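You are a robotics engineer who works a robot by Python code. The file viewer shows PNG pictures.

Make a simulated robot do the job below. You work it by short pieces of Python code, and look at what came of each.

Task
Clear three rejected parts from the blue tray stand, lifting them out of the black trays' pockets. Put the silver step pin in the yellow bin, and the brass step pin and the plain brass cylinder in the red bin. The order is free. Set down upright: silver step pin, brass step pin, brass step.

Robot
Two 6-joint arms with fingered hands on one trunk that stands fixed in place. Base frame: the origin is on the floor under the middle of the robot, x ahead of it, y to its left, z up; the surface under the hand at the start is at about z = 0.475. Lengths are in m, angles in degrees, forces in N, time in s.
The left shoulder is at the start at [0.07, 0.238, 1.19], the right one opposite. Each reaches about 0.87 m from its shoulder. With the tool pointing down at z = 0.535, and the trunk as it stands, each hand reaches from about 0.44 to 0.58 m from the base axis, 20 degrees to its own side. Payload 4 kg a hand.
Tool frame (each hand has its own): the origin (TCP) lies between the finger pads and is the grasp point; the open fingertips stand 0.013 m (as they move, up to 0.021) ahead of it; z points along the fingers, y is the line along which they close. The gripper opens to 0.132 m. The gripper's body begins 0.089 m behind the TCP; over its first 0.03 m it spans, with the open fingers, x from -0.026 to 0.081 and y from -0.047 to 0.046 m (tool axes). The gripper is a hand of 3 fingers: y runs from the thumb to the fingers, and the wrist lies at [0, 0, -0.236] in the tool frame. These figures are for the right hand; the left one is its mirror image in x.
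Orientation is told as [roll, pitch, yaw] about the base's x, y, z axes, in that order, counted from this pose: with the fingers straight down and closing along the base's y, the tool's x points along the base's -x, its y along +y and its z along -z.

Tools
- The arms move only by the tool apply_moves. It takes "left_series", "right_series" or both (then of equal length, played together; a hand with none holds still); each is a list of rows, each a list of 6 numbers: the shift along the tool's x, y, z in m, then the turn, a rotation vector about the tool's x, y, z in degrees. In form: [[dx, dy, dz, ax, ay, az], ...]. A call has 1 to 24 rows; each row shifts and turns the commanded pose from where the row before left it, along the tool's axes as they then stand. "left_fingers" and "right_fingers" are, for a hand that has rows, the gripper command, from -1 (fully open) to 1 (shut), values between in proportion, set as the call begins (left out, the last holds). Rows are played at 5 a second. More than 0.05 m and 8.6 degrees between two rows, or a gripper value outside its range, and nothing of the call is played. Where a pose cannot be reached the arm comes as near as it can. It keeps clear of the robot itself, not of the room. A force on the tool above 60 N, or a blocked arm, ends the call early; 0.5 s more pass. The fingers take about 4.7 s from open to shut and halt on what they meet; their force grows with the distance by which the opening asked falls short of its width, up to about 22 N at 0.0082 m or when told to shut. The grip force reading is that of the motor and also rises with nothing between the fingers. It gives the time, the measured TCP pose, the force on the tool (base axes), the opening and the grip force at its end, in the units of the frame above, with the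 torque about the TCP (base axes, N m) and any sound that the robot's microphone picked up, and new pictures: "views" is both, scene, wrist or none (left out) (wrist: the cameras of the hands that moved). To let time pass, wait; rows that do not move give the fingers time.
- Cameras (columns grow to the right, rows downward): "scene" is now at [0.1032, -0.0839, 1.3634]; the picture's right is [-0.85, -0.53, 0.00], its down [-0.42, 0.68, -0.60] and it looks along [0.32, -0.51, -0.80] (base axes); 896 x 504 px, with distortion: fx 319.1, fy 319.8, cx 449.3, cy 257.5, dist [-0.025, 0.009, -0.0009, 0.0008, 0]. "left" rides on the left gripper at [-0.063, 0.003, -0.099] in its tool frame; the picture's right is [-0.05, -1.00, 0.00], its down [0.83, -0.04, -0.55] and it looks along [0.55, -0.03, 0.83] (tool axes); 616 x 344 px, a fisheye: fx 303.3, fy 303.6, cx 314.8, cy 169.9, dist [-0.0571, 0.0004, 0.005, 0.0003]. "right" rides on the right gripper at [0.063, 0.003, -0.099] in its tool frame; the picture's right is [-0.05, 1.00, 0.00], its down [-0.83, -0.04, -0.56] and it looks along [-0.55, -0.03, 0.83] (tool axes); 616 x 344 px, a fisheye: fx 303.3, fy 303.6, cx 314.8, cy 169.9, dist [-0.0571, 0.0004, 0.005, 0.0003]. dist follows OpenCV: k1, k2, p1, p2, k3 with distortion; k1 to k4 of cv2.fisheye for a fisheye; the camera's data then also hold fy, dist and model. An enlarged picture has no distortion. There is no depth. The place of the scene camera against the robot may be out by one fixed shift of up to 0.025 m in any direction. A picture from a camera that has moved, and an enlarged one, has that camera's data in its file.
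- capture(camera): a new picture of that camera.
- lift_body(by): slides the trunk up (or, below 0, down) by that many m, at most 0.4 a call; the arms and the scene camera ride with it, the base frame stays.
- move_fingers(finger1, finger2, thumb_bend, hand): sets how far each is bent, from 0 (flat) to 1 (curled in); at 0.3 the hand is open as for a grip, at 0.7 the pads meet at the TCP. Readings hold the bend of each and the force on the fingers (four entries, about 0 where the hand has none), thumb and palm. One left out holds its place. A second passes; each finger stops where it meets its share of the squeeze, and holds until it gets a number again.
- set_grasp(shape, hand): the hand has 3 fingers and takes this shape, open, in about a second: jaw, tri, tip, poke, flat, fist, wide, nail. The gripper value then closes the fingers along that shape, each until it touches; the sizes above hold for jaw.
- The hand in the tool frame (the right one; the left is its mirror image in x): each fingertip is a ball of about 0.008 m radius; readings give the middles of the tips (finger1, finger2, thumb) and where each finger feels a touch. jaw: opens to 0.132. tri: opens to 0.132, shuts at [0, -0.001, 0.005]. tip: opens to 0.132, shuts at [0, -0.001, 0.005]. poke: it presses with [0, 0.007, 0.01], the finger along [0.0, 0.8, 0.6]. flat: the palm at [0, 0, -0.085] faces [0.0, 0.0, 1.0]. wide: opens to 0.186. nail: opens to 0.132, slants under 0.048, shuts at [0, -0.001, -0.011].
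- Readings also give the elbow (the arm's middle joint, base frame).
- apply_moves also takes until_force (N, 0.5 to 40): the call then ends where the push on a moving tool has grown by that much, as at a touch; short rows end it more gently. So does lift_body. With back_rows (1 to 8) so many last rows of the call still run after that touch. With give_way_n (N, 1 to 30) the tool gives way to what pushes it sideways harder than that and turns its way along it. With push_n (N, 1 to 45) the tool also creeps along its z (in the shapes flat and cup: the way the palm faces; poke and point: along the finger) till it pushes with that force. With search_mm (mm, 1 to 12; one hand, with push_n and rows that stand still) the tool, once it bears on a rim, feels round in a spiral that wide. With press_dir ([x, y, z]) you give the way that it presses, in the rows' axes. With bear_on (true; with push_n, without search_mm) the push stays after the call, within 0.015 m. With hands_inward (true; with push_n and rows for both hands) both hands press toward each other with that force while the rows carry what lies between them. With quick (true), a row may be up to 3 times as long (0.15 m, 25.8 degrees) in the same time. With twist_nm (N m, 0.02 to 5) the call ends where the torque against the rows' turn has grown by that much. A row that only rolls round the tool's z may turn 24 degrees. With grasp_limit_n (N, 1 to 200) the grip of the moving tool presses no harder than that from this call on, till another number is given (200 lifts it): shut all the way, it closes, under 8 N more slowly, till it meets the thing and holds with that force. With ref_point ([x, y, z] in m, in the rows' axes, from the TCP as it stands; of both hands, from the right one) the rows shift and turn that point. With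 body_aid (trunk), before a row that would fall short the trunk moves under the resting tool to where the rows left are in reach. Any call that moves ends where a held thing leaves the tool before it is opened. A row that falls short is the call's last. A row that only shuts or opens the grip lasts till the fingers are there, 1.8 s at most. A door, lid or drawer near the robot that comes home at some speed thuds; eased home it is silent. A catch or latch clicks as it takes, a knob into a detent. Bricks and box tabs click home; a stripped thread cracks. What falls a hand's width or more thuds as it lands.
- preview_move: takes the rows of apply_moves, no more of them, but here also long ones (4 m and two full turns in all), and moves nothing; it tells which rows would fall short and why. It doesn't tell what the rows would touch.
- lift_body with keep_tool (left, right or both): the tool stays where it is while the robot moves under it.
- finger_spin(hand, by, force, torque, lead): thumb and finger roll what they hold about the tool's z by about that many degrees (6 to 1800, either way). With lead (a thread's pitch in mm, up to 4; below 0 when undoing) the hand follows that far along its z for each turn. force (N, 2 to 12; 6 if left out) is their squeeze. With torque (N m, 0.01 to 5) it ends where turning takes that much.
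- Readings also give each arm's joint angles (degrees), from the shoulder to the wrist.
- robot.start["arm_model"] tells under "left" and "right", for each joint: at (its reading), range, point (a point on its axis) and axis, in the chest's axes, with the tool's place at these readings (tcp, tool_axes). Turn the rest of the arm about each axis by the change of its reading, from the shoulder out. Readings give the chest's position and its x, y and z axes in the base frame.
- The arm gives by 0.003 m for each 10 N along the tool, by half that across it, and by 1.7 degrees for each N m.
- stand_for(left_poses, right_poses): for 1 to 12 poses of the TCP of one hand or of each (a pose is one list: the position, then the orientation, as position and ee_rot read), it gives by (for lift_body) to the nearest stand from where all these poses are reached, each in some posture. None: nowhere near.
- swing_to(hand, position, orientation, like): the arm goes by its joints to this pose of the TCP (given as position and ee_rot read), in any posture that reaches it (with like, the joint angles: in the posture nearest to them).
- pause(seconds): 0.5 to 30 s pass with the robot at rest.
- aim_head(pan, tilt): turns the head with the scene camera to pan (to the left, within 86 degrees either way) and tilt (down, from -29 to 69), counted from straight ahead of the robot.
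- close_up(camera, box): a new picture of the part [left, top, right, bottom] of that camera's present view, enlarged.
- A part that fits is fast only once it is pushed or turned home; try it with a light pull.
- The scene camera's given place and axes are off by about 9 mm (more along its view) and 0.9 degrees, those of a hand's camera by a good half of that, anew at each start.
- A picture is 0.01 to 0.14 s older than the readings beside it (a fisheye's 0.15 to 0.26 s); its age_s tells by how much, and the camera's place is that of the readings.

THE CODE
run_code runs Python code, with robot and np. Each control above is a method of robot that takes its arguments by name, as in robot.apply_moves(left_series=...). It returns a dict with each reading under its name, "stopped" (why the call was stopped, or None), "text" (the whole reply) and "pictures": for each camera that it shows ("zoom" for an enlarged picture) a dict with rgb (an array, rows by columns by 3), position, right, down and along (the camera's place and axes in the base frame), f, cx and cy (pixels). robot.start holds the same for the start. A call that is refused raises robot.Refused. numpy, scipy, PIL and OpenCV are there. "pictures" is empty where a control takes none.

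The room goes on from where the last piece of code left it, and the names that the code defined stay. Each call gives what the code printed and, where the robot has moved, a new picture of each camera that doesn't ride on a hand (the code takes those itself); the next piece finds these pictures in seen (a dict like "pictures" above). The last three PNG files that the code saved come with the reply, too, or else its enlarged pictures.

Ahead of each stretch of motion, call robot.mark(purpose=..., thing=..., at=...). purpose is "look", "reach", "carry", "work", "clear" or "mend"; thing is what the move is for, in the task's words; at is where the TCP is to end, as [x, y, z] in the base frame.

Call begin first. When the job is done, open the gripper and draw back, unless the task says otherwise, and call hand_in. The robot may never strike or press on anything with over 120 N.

Request:
begin()

```text
The code runs in /workdir/runs/start0.
t: 0.0
left_position: [0.4318, 0.2371, 0.7238]
left_ee_rot: [0.1, 0.2, 0.0]
left_wrist_force: [-0.2, 0.1, -0.1]
left_moment: [-0.04, -0.02, -0.02]
left_finger_gap: 0.1319
left_gripper_force: 0.1
left_shape: jaw
left_bend: [0.3, 0.3, 0.3]
left_finger forces: [0.0, 0.0, 0.1, 0.0, 0.1, 0.0]
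left_fingertips: [[-0.0123, 0.0748, 0.0047], [0.0118, 0.0744, 0.0046], [-0.0002, -0.075, 0.0043]]
left_joint angles: [4.8, 0.0, 0.0, 106.8, 0.0, -111.6, 90.0]
left_elbow: [0.1256, 0.2389, 0.8733]
right_position: [0.289, -0.4134, 0.7232]
right_ee_rot: [0.1, 0.1, 0.1]
right_wrist_force: [-0.2, -0.1, -0.7]
right_moment: [0.02, 0.02, 0.01]
right_finger_gap: 0.1318
right_gripper_force: 0.0
right_shape: jaw
right_bend: [0.3, 0.3, 0.3]
right_finger forces: [0.1, 0.1, 0.0, 0.0, 0.0, 0.0]
right_fingertips: [[0.0121, 0.0743, 0.0047], [-0.012, 0.0748, 0.0048], [0.0002, -0.0753, 0.0044]]
right_joint angles: [-40.8, 80.0, 0.0, 122.0, 58.6, -61.0, -53.5]
right_elbow: [0.0582, -0.5549, 1.1263]
trunk travel left (down, up): [-0.635, 0.305]
chest position: [0.003, -0.0003, 1.1882]
chest axes: [[1.0, 0.0004, -0.0015], [-0.0004, 1.0, 0.001], [0.0015, -0.001, 1.0]]
head pan, tilt: [-58.2, 52.8]
at 0 s; pictures: scene
```

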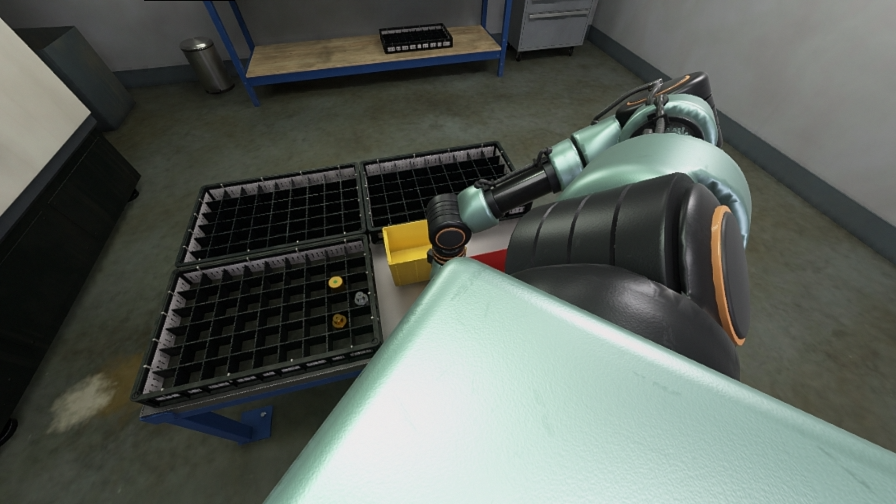

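```python
from PIL import Image
import cv2
def save(p,n): Image.fromarray(np.asarray(p['rgb']).astype(np.uint8)).save(n)
print(robot.start.keys())
print({k:v for k,v in robot.start['pictures']['scene'].items() if k!='rgb'})
print(robot.start['arm_model'])
z1=robot.close_up(camera='scene',box=[300,255,400,345]); save(z1['pictures']['zoom'],'z1.png')
print({k:v for k,v in z1['pictures']['zoom'].items() if k!='rgb'}, z1['pictures']['zoom']['rgb'].shape)
z2=robot.close_up(camera='scene',box=[330,180,560,350]); save(z2['pictures']['zoom'],'z2.png')
r0=robot.capture(camera='right'); save(r0['pictures']['right'],'r0.png')
print({k:v for k,v in r0['pictures']['right'].items() if k!='rgb'})
```

```text
dict_keys(['stopped', 'text', 't', 'left_position', 'left_ee_rot', 'left_wrist_force', 'left_moment', 'left_finger_gap', 'left_gripper_force', 'left_shape', 'left_bend', 'left_finger forces', 'left_fingertips', 'left_joint angles', 'left_elbow', 'right_position', 'right_ee_rot', 'right_wrist_force', 'right_moment', 'right_finger_gap', 'right_gripper_force', 'right_shape', 'right_bend', 'right_finger forces', 'right_fingertips', 'right_joint angles', 'right_elbow', 'trunk travel left (down, up)', 'chest position', 'chest axes', 'head pan, tilt', 'pictures', 'arm_model'])
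{'position': array([ 0.1032, -0.0839,  1.3634]), 'right': array([-8.499e-01, -5.269e-01,  7.000e-04]), 'down': array([-0.4207,  0.6777, -0.6031]), 'along': array([ 0.3172, -0.5129, -0.7977]), 'f': 319.1, 'cx': 449.3, 'cy': 257.5, 'fy': 319.8, 'dist': array([-0.025 ,  0.009 , -0.0009,  0.0008,  0.    ]), 'model': 'radial', 'age_s': 0.126}
{'left': {'at': [4.83, 0.0, 0.0, 106.75, 0.0, -111.56, 90.0], 'range': [[-66.0, 170.0], [-23.0, 147.0], [0.0, 0.0], [2.0, 144.0], [-164.0, 164.0], [-115.0, 115.0], [-172.0, 172.0]], 'point': [[0.0682, 0.1691, 0.0004], [0.0682, 0.2389, 0.0003], [0.0765, 0.2388, -0.0955], [0.1255, 0.2386, -0.3165], [0.2304, 0.2386, -0.307], [0.4297, 0.2386, -0.2278], [0.4298, 0.2386, -0.2828]], 'axis': [[0.0, -1.0, 0.001], [0.9963, 0.0001, 0.0858], [0.0, 0.0, 0.0], [0.0, -1.0, 0.0009], [-0.9293, -0.0003, -0.3693], [0.0, -1.0, 0.0009], [-0.0019, 0.0009, 1.0]], 'slides': [False, False, False, False, False, False, False], 'tcp': [0.4302, 0.2384, -0.4641], 'tool_axes': [[-1.0, 0.0, -0.0019], [0.0, 1.0, -0.0009], [0.0019, -0.0009, -1.0]]}, 'right': {'at': [-40.78, 80.03, 0.0, 121.99, 58.55, -61.0, -53.48], 'range': [[-66.0, 170.0], [-23.0, 147.0], [0.0, 0.0], [2.0, 144.0], [-164.0, 164.0], [-115.0, 115.0], [-172.0, 172.0]], 'point': [[0.0682, -0.1667, 0.0007], [0.0682, -0.2365, 0.0008], [0.0574, -0.3312, -0.0118], [0.0547, -0.5522, -0.0605], [0.1348, -0.5246, -0.123], [0.2856, -0.4128, -0.2268], [0.2856, -0.4128, -0.2818]], 'axis': [[0.0, -1.0, 0.001], [-0.7582, 0.0007, 0.6521], [0.0, 0.0, 0.0], [0.6422, -0.1725, 0.7469], [0.7028, 0.5213, -0.484], [0.596, -0.803, 0.0006], [0.0012, 0.0001, -1.0]], 'slides': [False, False, False, False, False, False, False], 'tcp': [0.2859, -0.4128, -0.4632], 'tool_axes': [[-1.0, -0.0012, -0.0012], [-0.0012, 1.0, 0.0001], [0.0012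, 0.0001, -1.0]]}}
{'position': array([ 0.1032, -0.0839,  1.3634]), 'right': array([-8.499e-01, -5.269e-01,  7.000e-04]), 'down': array([-0.4207,  0.6777, -0.6031]), 'along': array([ 0.3172, -0.5129, -0.7977]), 'f': 1781.6, 'cx': 1006.1, 'cy': 13.7, 'age_s': 0.126} (506, 896, 3)
{'position': array([ 0.2245, -0.4115,  0.8231]), 'right': array([0.0497, 0.9987, 0.0021]), 'down': array([ 0.8319, -0.0424,  0.5533]), 'along': array([ 0.5527, -0.0257, -0.833 ]), 'f': 303.3, 'cx': 314.8, 'cy': 169.9, 'fy': 303.6, 'dist': array([-0.0571,  0.0004,  0.005 ,  0.0003]), 'model': 'fisheye', 'age_s': 0.201}
at 0 s; pictures: z1.png, z2.png, r0.png
```

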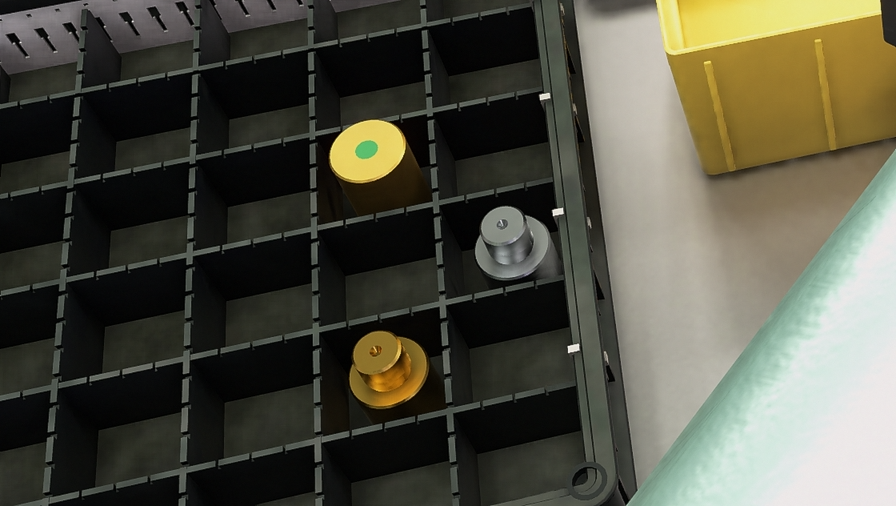

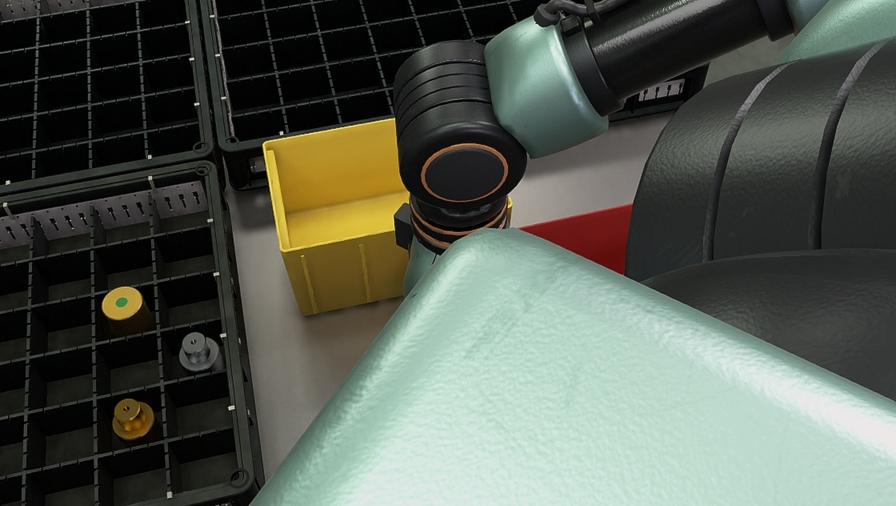

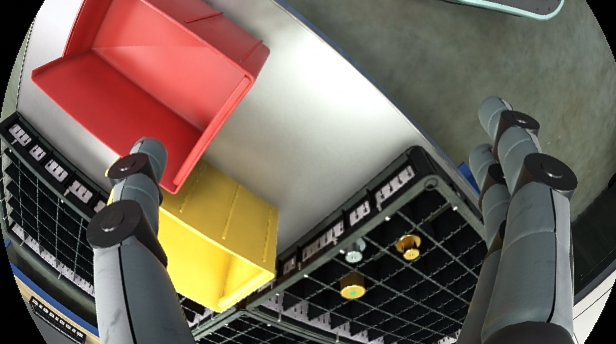

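```python
def info(p): return {k:(np.round(v,4).tolist() if isinstance(v,np.ndarray) else v) for k,v in p.items() if k!='rgb'}
S0=robot.start['pictures']['scene']; Z1=z1['pictures']['zoom']; Z2=z2['pictures']['zoom']; R0=r0['pictures']['right']
RZ1=robot.close_up(camera='right',box=[315,215,445,310])['pictures']['zoom']; save(RZ1,'rz1.png'); print(info(RZ1),RZ1['rgb'].shape)
RZ2=robot.close_up(camera='right',box=[20,0,290,200])['pictures']['zoom']; save(RZ2,'rz2.png'); print(info(RZ2),RZ2['rgb'].shape)
RZ3=robot.close_up(camera='right',box=[90,140,310,330])['pictures']['zoom']; save(RZ3,'rz3.png'); print(info(RZ3),RZ3['rgb'].shape)
```

```text
{'position': [0.2245, -0.4115, 0.8231], 'right': [0.0497, 0.9987, 0.0021], 'down': [0.8319, -0.0424, 0.5533], 'along': [0.5527, -0.0257, -0.833], 'f': 1201.9, 'cx': -0.7, 'cy': -113.5, 'age_s': 0.201} (616, 616, 3)
{'position': [0.2245, -0.4115, 0.8231], 'right': [0.0497, 0.9987, 0.0021], 'down': [0.8319, -0.0424, 0.5533], 'along': [0.5527, -0.0257, -0.833], 'f': 266.2, 'cx': 570.6, 'cy': 570.6, 'age_s': 0.201} (616, 616, 3)
{'position': [0.2245, -0.4115, 0.8231], 'right': [0.0497, 0.9987, 0.0021], 'down': [0.8319, -0.0424, 0.5533], 'along': [0.5527, -0.0257, -0.833], 'f': 542.1, 'cx': 624.4, 'cy': 120.5, 'age_s': 0.201} (616, 616, 3)
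at 0 s; pictures: rz1.png, rz2.png, rz3.png
```

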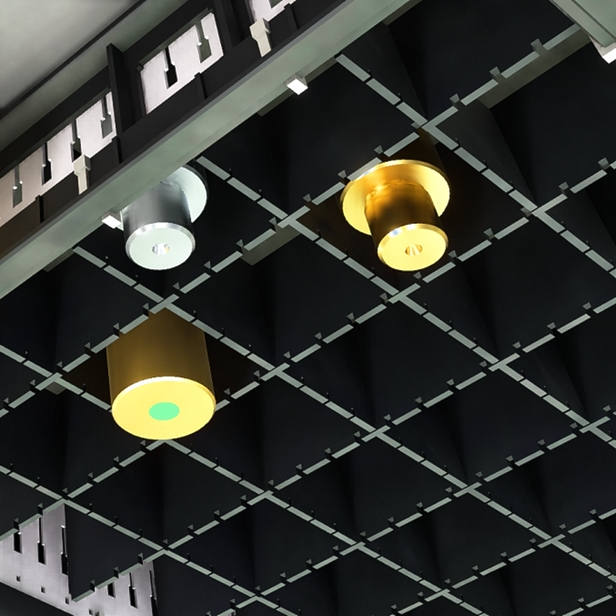

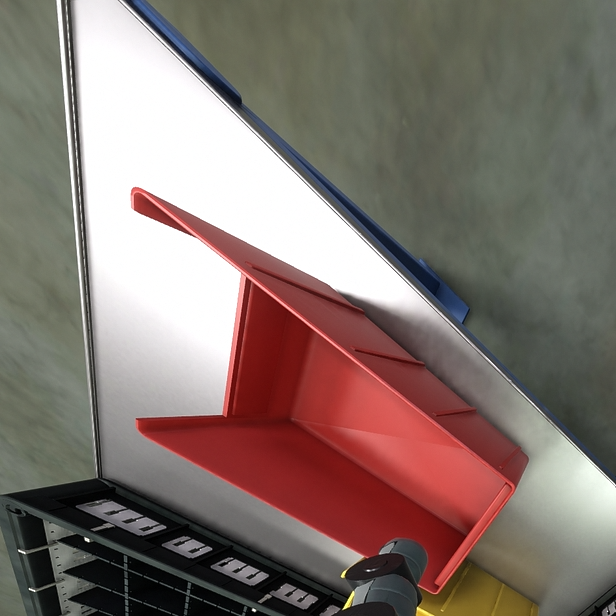

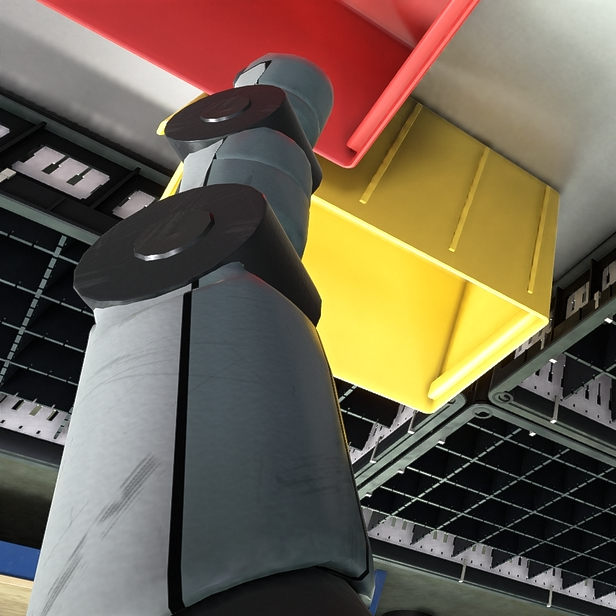

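```python
np.set_printoptions(precision=4,suppress=True)
def ray(p,u,v):
    f=p['f']; fy=p.get('fy',f)
    if 'dist' in p and p.get('model')=='fisheye':
        K=np.array([[f,0,p['cx']],[0,fy,p['cy']],[0,0,1.]])
        x,y=cv2.fisheye.undistortPoints(np.array([[[u,v]]],float),K,np.array(p['dist'],float))[0,0]
    elif 'dist' in p:
        K=np.array([[f,0,p['cx']],[0,fy,p['cy']],[0,0,1.]])
        x,y=cv2.undistortPoints(np.array([[[u,v]]],float),K,np.array(p['dist'],float))[0,0]
    else: x,y=(u-p['cx'])/f,(v-p['cy'])/fy
    d=np.array(p['right'])*x+np.array(p['down'])*y+np.array(p['along'])
    return np.array(p['position'],float),d/np.linalg.norm(d)
def tri(*obs):
    A=np.zeros((3,3));b=np.zeros(3);rs=[ray(*o) for o in obs]
    for o,d in rs:
        M=np.eye(3)-np.outer(d,d);A+=M;b+=M@o
    X=np.linalg.solve(A,b)
    return X,[round(float(np.linalg.norm(np.cross(X-o,d))),4) for o,d in rs]
def onz(p,u,v,z):
    o,d=ray(p,u,v); return o+d*(z-o[2])/d[2]
def proj(p,X):
    X=np.atleast_2d(X)-np.array(p['position']); c=np.stack([X@np.array(p['right']),X@np.array(p['down']),X@np.array(p['along'])],1)
    f=p['f']; fy=p.get('fy',f); K=np.array([[f,0,p['cx']],[0,fy,p['cy']],[0,0,1.]])
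    if p.get('model')=='fisheye': return cv2.fisheye.projectPoints(c[None],np.zeros(3),np.zeros(3),K,np.array(p['dist'],float))[0].reshape(-1,2)
    return cv2.projectPoints(c,np.zeros(3),np.zeros(3),K,np.array(p.get('dist',np.zeros(5)),float))[0].reshape(-1,2)
print('cyl',tri((Z1,366.5,149.5),(RZ1,164.5,411)))
print('silver',tri((Z1,502,224),(RZ1,161,249)))
print('brass',tri((Z1,376,351),(RZ1,413.5,249)))
print('white clip',tri((Z1,573,348),(RZ1,297,85)), tri((Z1,558,212),(RZ1,111,220)))
print('grid',tri((Z1,444,302),(RZ1,290,219)), tri((Z1,437,204),(RZ1,165,303)), tri((Z1,316,326),(RZ1,402,295)), tri((Z1,450,409),(RZ1,422,123)))
print('yellow',tri((Z2,281,249),(RZ3,549,320)), tri((Z2,264,144),(RZ3,430,413)), tri((Z2,304,315),(RZ3,560,192)))
l0=robot.capture(camera='left'); L0=l0['pictures']['left']; save(L0,'l0.png')
```

```text
cyl (array([ 0.6989, -0.3606,  0.516 ]), [0.0039, 0.0039])
silver (array([ 0.6046, -0.3649,  0.5087]), [0.0022, 0.0022])
brass (array([ 0.6052, -0.2691,  0.5137]), [0.0007, 0.0007])
white clip (array([ 0.5161, -0.3229,  0.5163]), [0.0008, 0.0008]) (array([ 0.5799, -0.385 ,  0.5147]), [0.0022, 0.0022])
grid (array([ 0.6037, -0.3135,  0.4982]), [0.0008, 0.0008]) (array([ 0.6519, -0.3601,  0.4972]), [0.0031, 0.0031]) (array([ 0.6488, -0.2649,  0.5024]), [0.0001, 0.0001]) (array([ 0.5582, -0.268 ,  0.4951]), [0.0008, 0.0008])
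yellow (array([ 0.5687, -0.4812,  0.5659]), [0.0041, 0.0041]) (array([ 0.6686, -0.5864,  0.5776]), [0.0094, 0.0094]) (array([ 0.5699, -0.4891,  0.421 ]), [0.0021, 0.0021])
at 0 s; pictures: l0.png
```

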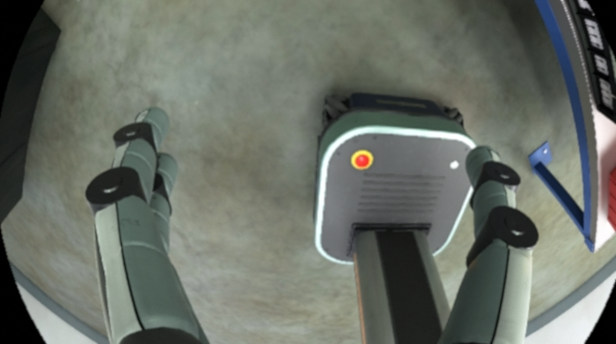

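```python
print(onz(RZ3,560,192,0.475), onz(Z2,304,315,0.475))
Z3=robot.close_up(camera='scene',box=[375,190,495,295])['pictures']['zoom']; save(Z3,'z3.png'); print(info(Z3))
Z4=robot.close_up(camera='scene',box=[120,130,530,430])['pictures']['zoom']; save(Z4,'z4.png'); print(info(Z4))
RZ4=robot.close_up(camera='right',box=[250,130,490,344])['pictures']['zoom']; save(RZ4,'rz4.png'); print(info(RZ4))
```

```text
[ 0.5251 -0.4801  0.475 ] [ 0.5417 -0.464   0.475 ]
{'position': [0.1032, -0.0839, 1.3634], 'right': [-0.8499, -0.5269, 0.0007], 'down': [-0.4207, 0.6777, -0.6031], 'along': [0.3172, -0.5129, -0.7977], 'f': 1537.7, 'cx': 517.1, 'cy': 324.9, 'age_s': 0.126}
{'position': [0.1032, -0.0839, 1.3634], 'right': [-0.8499, -0.5269, 0.0007], 'down': [-0.4207, 0.6777, -0.6031], 'along': [0.3172, -0.5129, -0.7977], 'f': 528.6, 'cx': 659.2, 'cy': 213.9, 'age_s': 0.126}
{'position': [0.2245, -0.4115, 0.8231], 'right': [0.0497, 0.9987, 0.0021], 'down': [0.8319, -0.0424, 0.5533], 'along': [0.5527, -0.0257, -0.833], 'f': 583.9, 'cx': 147.0, 'cy': 120.0, 'age_s': 0.201}
at 0 s; pictures: z3.png, z4.png, rz4.png
```

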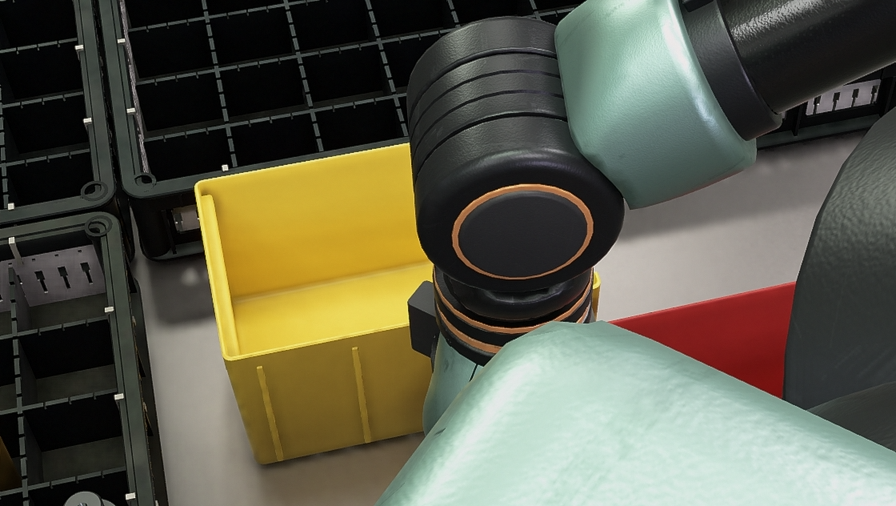

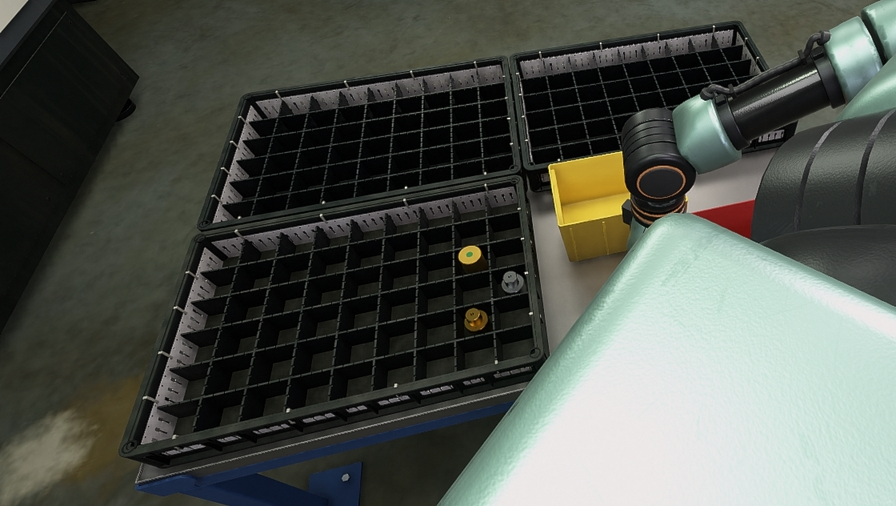

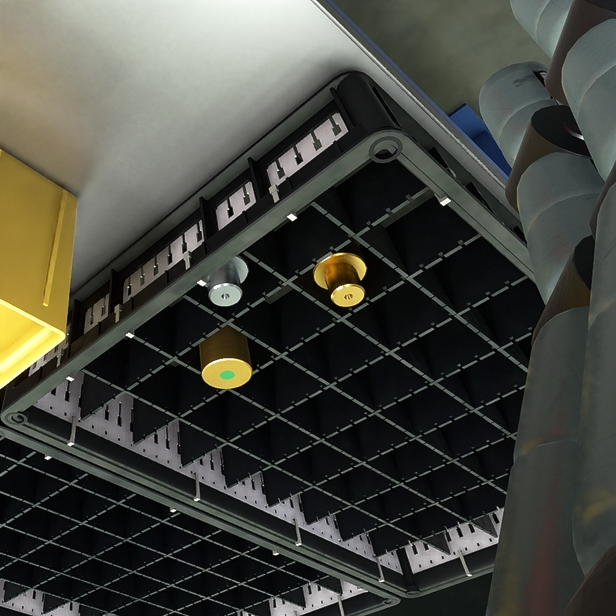

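```python
from scipy.optimize import least_squares
from scipy.spatial.transform import Rotation as Rot
def adj(p,dt,dr):
    q=dict(p); R=Rot.from_rotvec(dr).as_matrix()
    q['position']=np.array(p['position'])+dt
    for k in('right','down','along'): q[k]=R@np.array(p[k])
    return q
pts={'cyl':[(Z1,366.5,149.5),(RZ1,164.5,411)],'silver':[(Z1,502,224),(RZ1,161,249)],'brass':[(Z1,376,351),(RZ1,413.5,249)],
'clip1':[(Z1,573,348),(RZ1,297,85)],'clip2':[(Z1,558,212),(RZ1,111,220)],'clip3':[(Z1,545,97),(RZ4,130,335)],
'g1':[(Z1,444,302),(RZ1,290,219)],'g2':[(Z1,437,204),(RZ1,165,303)],'g3':[(Z1,316,326),(RZ1,402,295)],'g4':[(Z1,450,409),(RZ1,422,123)],'g5':[(Z1,314,228),(RZ1,273,373)],
'ring1':[(Z1,588,481),(RZ4,385,150)],'ring2':[(Z3,97,227),(RZ4,17,417)],'ring3':[(Z4,199,238),(RZ4,406,594)],
'y1':[(Z3,226,359),(RZ3,549,320)],'y2':[(Z3,195,184),(RZ3,430,413)],'yb':[(Z3,261,464),(RZ3,560,192)]}
for k,v in pts.items(): print(k,tri(*v))
names=list(pts)
def res(x):
    r=[]; X=x[12:].reshape(-1,3)
    for i,n in enumerate(names):
        for j,(p,u,v) in enumerate(pts[n]):
            o,d=ray(adj(p,x[6*j:6*j+3],x[6*j+3:6*j+6]),u,v)
            e=X[i]-o; r+=list(np.cross(e/np.linalg.norm(e),d)/0.002)
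    r+=list(x[0:3]/0.015)+list(x[3:6]/np.radians(0.7))+list(x[6:9]/0.004)+list(x[9:12]/np.radians(0.4))
    D=dict(zip(names,X))
    r+=[(D['yb'][2]-0.475)/ZS,(D['ring1'][2]-D['ring2'][2])/0.001,(D['ring1'][2]-D['ring3'][2])/0.002]+[(D['g1'][2]-D[g][2])/0.001 for g in('g2','g3','g4','g5')]
    return np.array(r)
for ZS in (1,0.004):
    x0=np.concatenate([np.zeros(12)]+[tri(*pts[n])[0] for n in names])
    s=least_squares(res,x0); print(s.cost,s.x[:3],np.degrees(s.x[3:6]),s.x[6:9],np.degrees(s.x[9:12]))
    D=dict(zip(names,s.x[12:].reshape(-1,3)))
    for n in names: print(n,D[n])
    print(np.linalg.norm(D['ring1']-D['ring2']),np.linalg.norm(D['ring3']-D['ring2']))
```

```text
cyl (array([ 0.6989, -0.3606,  0.516 ]), [0.0039, 0.0039])
silver (array([ 0.6046, -0.3649,  0.5087]), [0.0022, 0.0022])
brass (array([ 0.6052, -0.2691,  0.5137]), [0.0007, 0.0007])
clip1 (array([ 0.5161, -0.3229,  0.5163]), [0.0008, 0.0008])
clip2 (array([ 0.5799, -0.385 ,  0.5147]), [0.0022, 0.0022])
clip3 (array([ 0.6363, -0.4418,  0.5173]), [0.0047, 0.0047])
g1 (array([ 0.6037, -0.3135,  0.4982]), [0.0008, 0.0008])
g2 (array([ 0.6519, -0.3601,  0.4972]), [0.0031, 0.0031])
g3 (array([ 0.6488, -0.2649,  0.5024]), [0.0001, 0.0001])
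g4 (array([ 0.5582, -0.268 ,  0.4951]), [0.0008, 0.0008])
g5 (array([ 0.698 , -0.3117,  0.5002]), [0.0036, 0.0036])
ring1 (array([ 0.4591, -0.2692,  0.5205]), [0.0024, 0.0024])
ring2 (array([ 0.7463, -0.5505,  0.5203]), [0.008, 0.008])
ring3 (array([ 1.1619, -0.1154,  0.5295]), [0.0102, 0.0102])
y1 (array([ 0.5657, -0.4798,  0.5675]), [0.0049, 0.0049])
y2 (array([ 0.6714, -0.5876,  0.5761]), [0.0094, 0.0094])
yb (array([ 0.5707, -0.4891,  0.4196]), [0.0024, 0.0024])
4.652940671389958 [-0.0149 -0.0062 -0.0002] [-0.0897 -0.1712 -0.7186] [0.0011 0.0004 0.    ] [0.1489 0.2127 0.1646]
cyl [ 0.6648 -0.3647  0.5394]
silver [ 0.5718 -0.3682  0.5364]
brass [ 0.5776 -0.2777  0.5356]
clip1 [ 0.4889 -0.3287  0.5432]
clip2 [ 0.5467 -0.3867  0.5442]
clip3 [ 0.5996 -0.44    0.5464]
g1 [ 0.5743 -0.3195  0.5227]
g2 [ 0.6193 -0.3639  0.5229]
g3 [ 0.6202 -0.2729  0.5229]
g4 [ 0.5292 -0.2774  0.5223]
g5 [ 0.6662 -0.3184  0.5228]
ring1 [ 0.438  -0.2779  0.5434]
ring2 [ 0.7094 -0.5446  0.5435]
ring3 [ 1.1273 -0.1297  0.5432]
y1 [ 0.53   -0.4741  0.5963]
y2 [ 0.637  -0.5795  0.5971]
yb [ 0.5272 -0.4784  0.4713]
0.38047241996807274 0.5889201745644996
4.68857309079166 [-0.0141 -0.0077 -0.0019] [-0.0858 -0.1475 -0.7253] [0.001  0.0005 0.0004] [0.1465 0.2    0.1677]
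cyl [ 0.6623 -0.3648  0.5415]
silver [ 0.5698 -0.3683  0.5386]
brass [ 0.5756 -0.2783  0.5377]
clip1 [ 0.4874 -0.3291  0.5453]
clip2 [ 0.5448 -0.3868  0.5464]
clip3 [ 0.5974 -0.4397  0.5486]
g1 [ 0.5723 -0.3199  0.5249]
g2 [ 0.6171 -0.364   0.5251]
g3 [ 0.618  -0.2735  0.5251]
g4 [ 0.5275 -0.278   0.5245]
g5 [ 0.6638 -0.3188  0.525 ]
ring1 [ 0.4367 -0.2786  0.5455]
ring2 [ 0.7066 -0.5437  0.5457]
ring3 [ 1.1224 -0.1311  0.5453]
y1 [ 0.5282 -0.4737  0.5982]
y2 [ 0.6346 -0.5784  0.5989]
yb [ 0.5248 -0.4777  0.4747]
0.37836396561691127 0.5857792498196752
at 0 s; pictures: none, as the robot has not moved
```

```python
XS=s.x[:12].copy()
def cS(p): return adj(p,XS[0:3],XS[3:6])
def cR0(p): return adj(p,XS[6:9],XS[9:12])
for n,(u,v) in dict(r_fl=(133,189),r_fr=(137,428),r_bl=(515,486),r_br=(437,594)).items(): print(n,onz(cR0(RZ2),u,v,0.598))
for n,(u,v) in dict(r_base_bl=(528,457),r_in_fr=(292,421)).items(): print(n,onz(cR0(RZ2),u,v,0.477))
print('y front',onz(cR0(RZ3),158,131,0.598),onz(cS(Z3),598,275,0.598))
print('red far rim',onz(cS(Z3),612,320,0.598),onz(cS(Z3),795,283,0.598))
# diameters
for n,a,b,z in [('cyl',(330,155),(406,147),.5415),('silv top',(481,227),(525,221),.5386),('brass top',(353,354),(401,349),.5377),('silv body',(475,252),(550,245),.517),('brass body',(349,376),(429,368),.517)]:
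    print(n,np.linalg.norm(onz(cS(Z1),*a,z)-onz(cS(Z1),*b,z)))
P=[[0.5698,-0.3683,0.54,0,0,45],[0.5756,-0.2783,0.54,0,0,0],[0.6623,-0.3648,0.545,0,0,0],[0.6623,-0.3648,0.68,0,0,0],[0.50,-0.60,0.54,0,0,0],[0.50,-0.60,0.69,0,0,0]]
print(robot.stand_for(right_poses=P)['text'])
for p in P: print(p,robot.stand_for(right_poses=[p])['text'])
```

```text
r_fl [ 0.1256 -0.6328  0.598 ]
r_fr [ 0.2308 -0.7336  0.598 ]
r_bl [ 0.2869 -0.4595  0.598 ]
r_br [ 0.397  -0.5616  0.598 ]
r_base_bl [ 0.2859 -0.4641  0.477 ]
r_in_fr [ 0.2352 -0.7259  0.477 ]
y front [ 0.3687 -0.6512  0.598 ] [ 0.3653 -0.6495  0.598 ]
red far rim [ 0.3401 -0.6223  0.598 ] [ 0.2546 -0.7084  0.598 ]
cyl 0.04073390916544203
silv top 0.023099651050775345
brass top 0.02394488465965289
silv body 0.040111655023927315
brass body 0.040640467525771384
by: None
[0.5698, -0.3683, 0.54, 0, 0, 45] by: -0.2
[0.5756, -0.2783, 0.54, 0, 0, 0] by: -0.2
[0.6623, -0.3648, 0.545, 0, 0, 0] by: -0.4
[0.6623, -0.3648, 0.68, 0, 0, 0] by: None
[0.5, -0.6, 0.54, 0, 0, 0] by: -0.4
[0.5, -0.6, 0.69, 0, 0, 0] by: -0.2
at 0 s; pictures: scene
```

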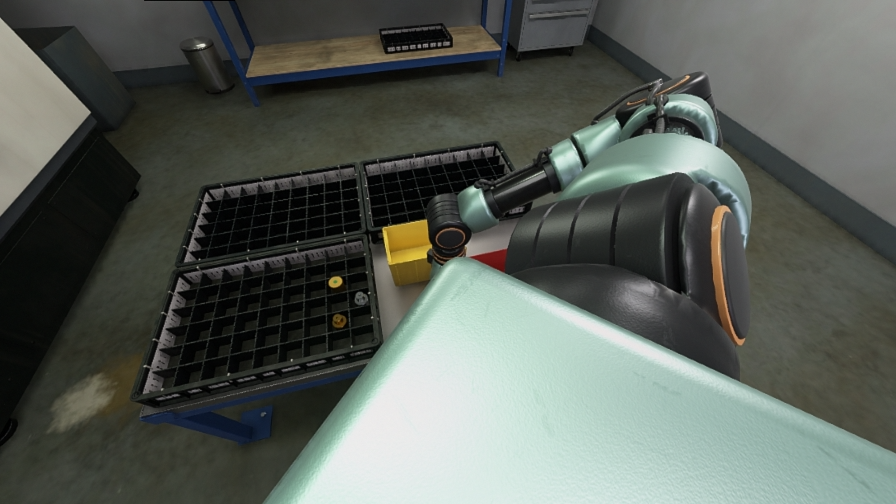

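```python
AM=robot.start['arm_model']['right']
at=np.array(AM['at']); rng=np.array(AM['range']); PT=np.array(AM['point']); AX=np.array(AM['axis'])
CH0=np.array(robot.start['chest position']); CA=np.array(robot.start['chest axes']).T
B=np.diag([-1.,1,-1])
def Rof(rpy): return Rot.from_euler('xyz',rpy,degrees=True).as_matrix()@B
def rpyof(R): return Rot.from_matrix(R@B.T).as_euler('xyz',degrees=True)
def fk(q,dz=0,all=False):
    R=np.eye(3);t=np.zeros(3);J=[]
    for i in range(7):
        J.append(R@PT[i]+t)
        if i==2: continue
        Ri=Rot.from_rotvec(AX[i]/np.linalg.norm(AX[i])*np.radians(q[i]-at[i])).as_matrix()
        t=t+R@(PT[i]-Ri@PT[i]); R=R@Ri
    c=CH0+[0,0,dz]
    p=CA@(R@np.array(AM['tcp'])+t)+c; Rt=CA@R@np.array(AM['tool_axes']).T
    if all: return p,Rt,[CA@j+c for j in J]
    return p,Rt
idx=[0,1,3,4,5,6]
def ik(p,R,dz,q0):
    def f(x):
        q=np.zeros(7);q[idx]=x; pp,RR=fk(q,dz)
        return np.concatenate([(pp-p)*10,Rot.from_matrix(RR@R.T).as_rotvec()])
    s=least_squares(f,np.clip(np.array(q0)[idx],rng[idx,0]+.01,rng[idx,1]-.01),bounds=(rng[idx,0],rng[idx,1]),x_scale=30)
    q=np.zeros(7);q[idx]=s.x
    return q,np.linalg.norm(s.fun[:3])/10,np.degrees(np.linalg.norm(s.fun[3:]))
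print(fk(at))
T={'start':[.289,-.4134,.7232],'silver':[.5698,-.3683,.54],'silver_up':[.5698,-.3683,.68],'brass':[.5756,-.2783,.54],'cyl':[.6623,-.3648,.545],'cyl_up':[.6623,-.3648,.63],'yel':[.48,-.605,.54],'yel_up':[.48,-.605,.68],'red':[.28,-.57,.54],'red_up':[.28,-.57,.68]}
for dz in(-.2,-.25,-.3,-.35,-.4):
    print('dz',dz)
    for n,p in T.items():
        q,e,er=ik(np.array(p),Rof([0,0,0]),dz,at)
        print('  ',n,np.round(q),round(e,4),round(er,1),'elbow',fk(q,dz,True)[2][3])
```

```text
(array([ 0.2884, -0.4125,  0.7242]), array([[-1.    , -0.0016, -0.0003],
       [-0.0016,  1.    ,  0.0011],
       [ 0.0003,  0.0011, -1.    ]]))
dz -0.2
   start [  -8.   90.    0.  133.   86. -100.  -47.] 0.0122 16.2 elbow [ 0.101  -0.5572  0.9844]
   silver [  31.   17.    0.   69.   14. -101.  -96.] 0.0 0.0 elbow [ 0.2573 -0.3283  0.7424]
   silver_up [  34.   24.    0.   89.   27. -115.  -89.] 0.0047 8.2 elbow [ 0.2599 -0.367   0.7627]
   brass [  31.    5.    0.   72.    5. -104.  -92.] 0.0 0.0 elbow [ 0.2622 -0.2668  0.7312]
   cyl [  65.   12.    0.   11.    5.  -76. -102.] 0.0001 0.1 elbow [ 0.3688 -0.3012  0.8842]
   cyl_up [  58.   13.    0.   41.    7.  -99. -100.] 0.0 0.0 elbow [ 0.3512 -0.3077  0.8465]
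   yel [  26.   45.    0.   56.   39.  -90. -113.] 0.0 0.0 elbow [ 0.1975 -0.463   0.7976]
   yel_up [  30.   54.    0.   70.   47. -108. -107.] 0.0 0.0 elbow [ 0.1923 -0.4958  0.8408]
   red [-40.  90.   0.  92.  90. -62. -88.] 0.0099 11.8 elbow [ 0.0943 -0.5572  0.9693]
   red_up [-17.  90.   0.  92.  92. -99. -89.] 0.0195 26.1 elbow [ 0.1    -0.5572  0.9798]
dz -0.25
   start [   2.   90.    0.  133.   93. -108.  -47.] 0.0129 16.6 elbow [ 0.1013 -0.5572  0.9398]
   silver [  33.   18.    0.   75.   16. -109.  -95.] 0.0 0.0 elbow [ 0.264  -0.3348  0.7002]
   silver_up [  35.   30.    0.   95.   38. -115.  -84.] 0.006 14.6 elbow [ 0.2542 -0.3953  0.7265]
   brass [  33.    6.    0.   78.    5. -112.  -91.] 0.0 0.0 elbow [ 0.2713 -0.2689  0.6885]
   cyl [  57.   12.    0.   35.    7.  -93. -100.] 0.0 0.0 elbow [ 0.3513 -0.3055  0.7956]
   cyl_up [  60.   13.    0.   46.    7. -106.  -99.] 0.0 0.0 elbow [ 0.3559 -0.3098  0.8072]
   yel [  26.   49.    0.   63.   43.  -97. -110.] 0.0 0.0 elbow [ 0.1903 -0.4775  0.7611]
   yel_up [  35.   55.    0.   72.   47. -114. -106.] 0.0 0.0 elbow [ 0.2015 -0.5002  0.8074]
   red [-32.  90.   0.  92.  91. -77. -88.] 0.0139 18.4 elbow [ 0.0969 -0.5572  0.9229]
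   red_up [  -9.   90.    0.   91.   93. -109.  -88.] 0.0221 28.2 elbow [ 0.101  -0.5572  0.934 ]
dz -0.3
   start [  13.   90.    0.  132.  100. -115.  -47.] 0.0125 15.2 elbow [ 0.1006 -0.5572  0.8954]
   silver [  35.   20.    0.   81.   18. -115.  -93.] 0.0014 1.7 elbow [ 0.2701 -0.344   0.6593]
   silver_up [-36. 147.   0.  93. 161. -40. -98.] 0.0115 15.1 elbow [ 0.2547 -0.4113  1.0874]
   brass [  33.    7.    0.   87.    8. -115.  -90.] 0.0049 5.3 elbow [ 0.2694 -0.277   0.6382]
   cyl [  58.   13.    0.   43.    7. -101. -100.] 0.0 0.0 elbow [ 0.3522 -0.3084  0.7488]
   cyl_up [  63.   13.    0.   48.    6. -112. -100.] 0.0 0.0 elbow [ 0.3635 -0.3109  0.7758]
   yel [  28.   52.    0.   68.   46. -103. -108.] 0.0 0.0 elbow [ 0.1892 -0.4891  0.7273]
   yel_up [  37.   60.    0.   76.   53. -115. -103.] 0.0016 4.0 elbow [ 0.1912 -0.5141  0.7777]
   red [-24.  90.   0.  92.  92. -90. -89.] 0.0172 23.2 elbow [ 0.0988 -0.5572  0.8767]
   red_up [  -3.   93.    0.   91.   96. -115.  -88.] 0.0253 28.5 elbow [ 0.1023 -0.5568  0.9035]
dz -0.35
   start [  21.   96.    0.  130.  109. -115.  -49.] 0.0111 12.2 elbow [ 0.0879 -0.5558  0.8784]
   silver [  34.   25.    0.   90.   29. -115.  -88.] 0.0051 9.7 elbow [ 0.2582 -0.3729  0.6147]
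   silver_up [-31. 147.   0.  93. 161. -46. -97.] 0.0119 15.9 elbow [ 0.2336 -0.4113  1.055 ]
   brass [  32.   12.    0.   97.   19. -115.  -85.] 0.0089 14.3 elbow [ 0.2612 -0.3052  0.588 ]
   cyl [  61.   13.    0.   47.    7. -108.  -99.] 0.0 0.0 elbow [ 0.3579 -0.3103  0.712 ]
   cyl_up [  71.   13.    0.   42.    5. -115. -101.] 0.004 1.5 elbow [ 0.3766 -0.3095  0.7672]
   yel [  31.   54.    0.   71.   47. -109. -107.] 0.0 0.0 elbow [ 0.1937 -0.497   0.6941]
   yel_up [  38.   65.    0.   80.   59. -115. -100.] 0.0038 8.6 elbow [ 0.18   -0.5264  0.7497]
   red [ -16.   90.    0.   91.   92. -101.  -89.] 0.02 26.6 elbow [ 0.1003 -0.5572  0.8306]
   red_up [  -2.  101.    0.   91.  103. -115.  -89.] 0.0311 27.3 elbow [ 0.1035 -0.5519  0.896 ]
dz -0.4
   start [  29.  100.    0.  127.  116. -115.  -52.] 0.0078 7.6 elbow [ 0.069  -0.5519  0.854 ]
   silver [ -41.  147.    0.   93.  162.  -35. -100.] 0.0117 15.1 elbow [ 0.2715 -0.4113  0.9705]
   silver_up [-25. 147.   0.  91. 162. -52. -97.] 0.013 17.5 elbow [ 0.2131 -0.4113  1.019 ]
   brass [  33.   19.    0.  102.   33. -115.  -78.] 0.0093 21.3 elbow [ 0.2623 -0.3416  0.5517]
   cyl [  65.   13.    0.   48.    6. -114. -100.] 0.0 0.0 elbow [ 0.366  -0.311   0.6827]
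   cyl_up [ -34.  147.    0.   93.  164.  -25. -103.] 0.0352 31.3 elbow [ 0.2451 -0.4113  0.9959]
   yel [  36.   56.    0.   72.   47. -115. -106.] 0.0001 0.1 elbow [ 0.2032 -0.5011  0.6608]
   yel_up [  42.   68.    0.   83.   64. -115.  -98.] 0.0065 13.5 elbow [ 0.172  -0.5347  0.7202]
   red [  -7.   90.    0.   91.   93. -111.  -88.] 0.0225 28.5 elbow [ 0.1011 -0.5572  0.7848]
   red_up [   1.  107.    0.   91.  107. -115.  -89.] 0.0381 24.4 elbow [ 0.1    -0.543   0.8835]
at 0 s; pictures: none, as the robot has not moved
```

```python
last=robot.start
def pose(r=None):
    r=r or last
    return np.array(r['right_position'],float),Rof(r['right_ee_rot'])
def show(r):
    print('stopped:',r['stopped'])
    for k in r:
        if k=='t' or (k.startswith('right_')) or k.startswith('chest pos') or 'sound' in k: print(' ',k,r[k])
def gv(w): return float(np.clip(1-2*w/0.132,-1,1))
def path_rows(way,R1=None,n=12,rot_span=(0,1),p0=None,R0_=None,rad=0.04,ease=True):
    if p0 is None: p0,R0_=pose()
    if R1 is None: R1=R0_
    W=[p0]+[np.array(w,float) for w in way]
    P=[W[0]]
    for i in range(1,len(W)-1):
        a,b,c=W[i-1],W[i],W[i+1]; la,lc=np.linalg.norm(a-b),np.linalg.norm(c-b)
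        A=b+(a-b)/la*min(rad,la*.5); C=b+(c-b)/lc*min(rad,lc*.5)
        for t in np.linspace(0,1,12): P.append((1-t)**2*A+2*t*(1-t)*b+t*t*C)
    P.append(W[-1]); P=np.array(P); L=np.r_[0,np.cumsum(np.linalg.norm(np.diff(P,axis=0),axis=1)+1e-9)]
    t=np.linspace(0,1,n+1); sfr=(t*t*(3-2*t)) if ease else t
    pos=np.stack([np.interp(sfr*L[-1],L,P[:,k]) for k in range(3)],1)
    rv=Rot.from_matrix(R1@R0_.T).as_rotvec()
    u=np.clip((t-rot_span[0])/(rot_span[1]-rot_span[0]),0,1); u=u*u*(3-2*u)
    Rs=[Rot.from_rotvec(rv*x).as_matrix()@R0_ for x in u]
    rows=[list(map(float,np.r_[Rs[i].T@(pos[i+1]-pos[i]),np.degrees(Rot.from_matrix(Rs[i].T@Rs[i+1]).as_rotvec())])) for i in range(n)]
    a=np.array(rows); print('max step',np.linalg.norm(a[:,:3],axis=1).max().round(4),np.linalg.norm(a[:,3:],axis=1).max().round(2))
    path_rows.pos=pos; path_rows.Rs=Rs
    return rows
def go(rows,**k):
    global last
    last=robot.apply_moves(right_series=rows,**k); show(last); return last
rows=path_rows([[0.5756,-0.2783,0.665]],Rof([0,0,-45]),n=15)
pv=robot.preview_move(right_series=rows); print(pv['text'])
robot.mark(purpose='reach',thing='brass step pin',at=[0.5756,-0.2783,0.665])
go(rows,right_fingers=gv(0.042))
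A1=last
R1=robot.capture(camera='right')['pictures']['right']; save(R1,'r1.png'); print(info(R1))
```

```text
max step 0.0322 4.5
every row is in reach
right fingertips at the last pose, as now bent (base frame): [[0.618, -0.218, 0.662], [0.635, -0.235, 0.662], [0.521, -0.332, 0.663]]
stopped: None
  t 4.2
  right_position [0.5753, -0.2782, 0.6669]
  right_ee_rot [-0.2, 0.1, -44.9]
  right_wrist_force [-0.5, 0.2, 0.7]
  right_moment [0.0, -0.01, 0.03]
  right_finger_gap 0.0412
  right_gripper_force 0.1
  right_shape jaw
  right_bend [0.58, 0.58, 0.57]
  right_finger forces [0.1, 0.0, 0.1, 0.0, 0.0, 0.1]
  right_fingertips [[0.0117, 0.0288, 0.0043], [-0.0116, 0.0285, 0.0048], [0.0002, -0.0299, 0.0038]]
  right_joint angles [30.2, 4.6, 0.0, 60.9, 3.9, -91.2, -47.4]
  right_elbow [0.2568, -0.2629, 0.9273]
  chest position [0.0037, 0.0001, 1.1894]
{'position': [0.5318, -0.2316, 0.7662], 'right': [0.7418, 0.6706, -0.0038], 'down': [0.56, -0.6165, 0.5534], 'along': [0.3688, -0.4126, -0.8329], 'f': 303.3, 'cx': 314.8, 'cy': 169.9, 'fy': 303.6, 'dist': [-0.0571, 0.0004, 0.005, 0.0003], 'model': 'fisheye', 'age_s': 0.201}
at 4 s; pictures: scene, r1.png
```

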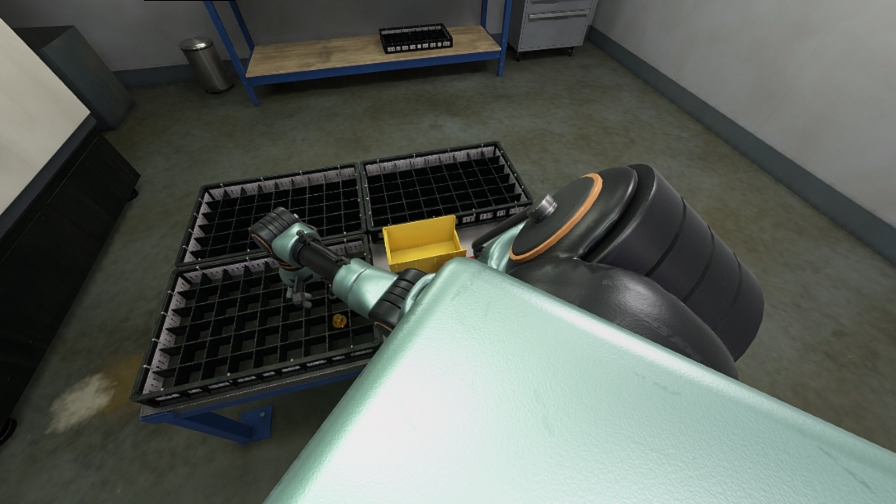

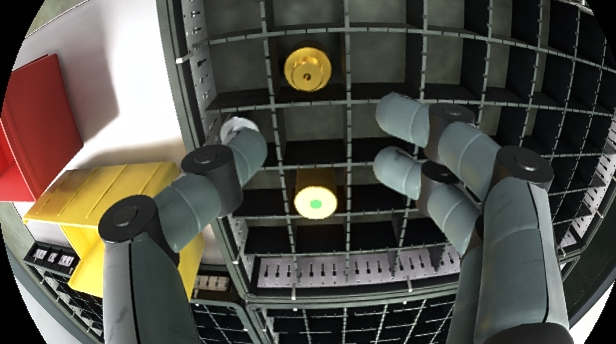

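```python
Z5=robot.close_up(camera='scene',box=[265,255,365,340])['pictures']['zoom']; save(Z5,'z5.png'); print(info(Z5))
RZ5=robot.close_up(camera='right',box=[210,15,440,245])['pictures']['zoom']; save(RZ5,'rz5.png'); print(info(RZ5))
Z6=robot.close_up(camera='scene',box=[370,205,480,285])['pictures']['zoom']; save(Z6,'z6.png'); print(info(Z6))
```

```text
{'position': [0.1045, -0.0828, 1.3634], 'right': [-0.8501, -0.5266, 0.002], 'down': [-0.421, 0.6774, -0.6033], 'along': [0.3163, -0.5137, -0.7975], 'f': 1881.0, 'cx': 1245.7, 'cy': 14.5, 'age_s': 0.126}
{'position': [0.5318, -0.2316, 0.7662], 'right': [0.7418, 0.6706, -0.0038], 'down': [0.56, -0.6165, 0.5534], 'along': [0.3688, -0.4126, -0.8329], 'f': 676.6, 'cx': 276.5, 'cy': 425.4, 'age_s': 0.201}
{'position': [0.1045, -0.0828, 1.3634], 'right': [-0.8501, -0.5266, 0.002], 'down': [-0.421, 0.6774, -0.6033], 'along': [0.3163, -0.5137, -0.7975], 'f': 2016.9, 'cx': 602.1, 'cy': 331.7, 'age_s': 0.126}
at 4 s; pictures: z5.png, rz5.png, z6.png
```

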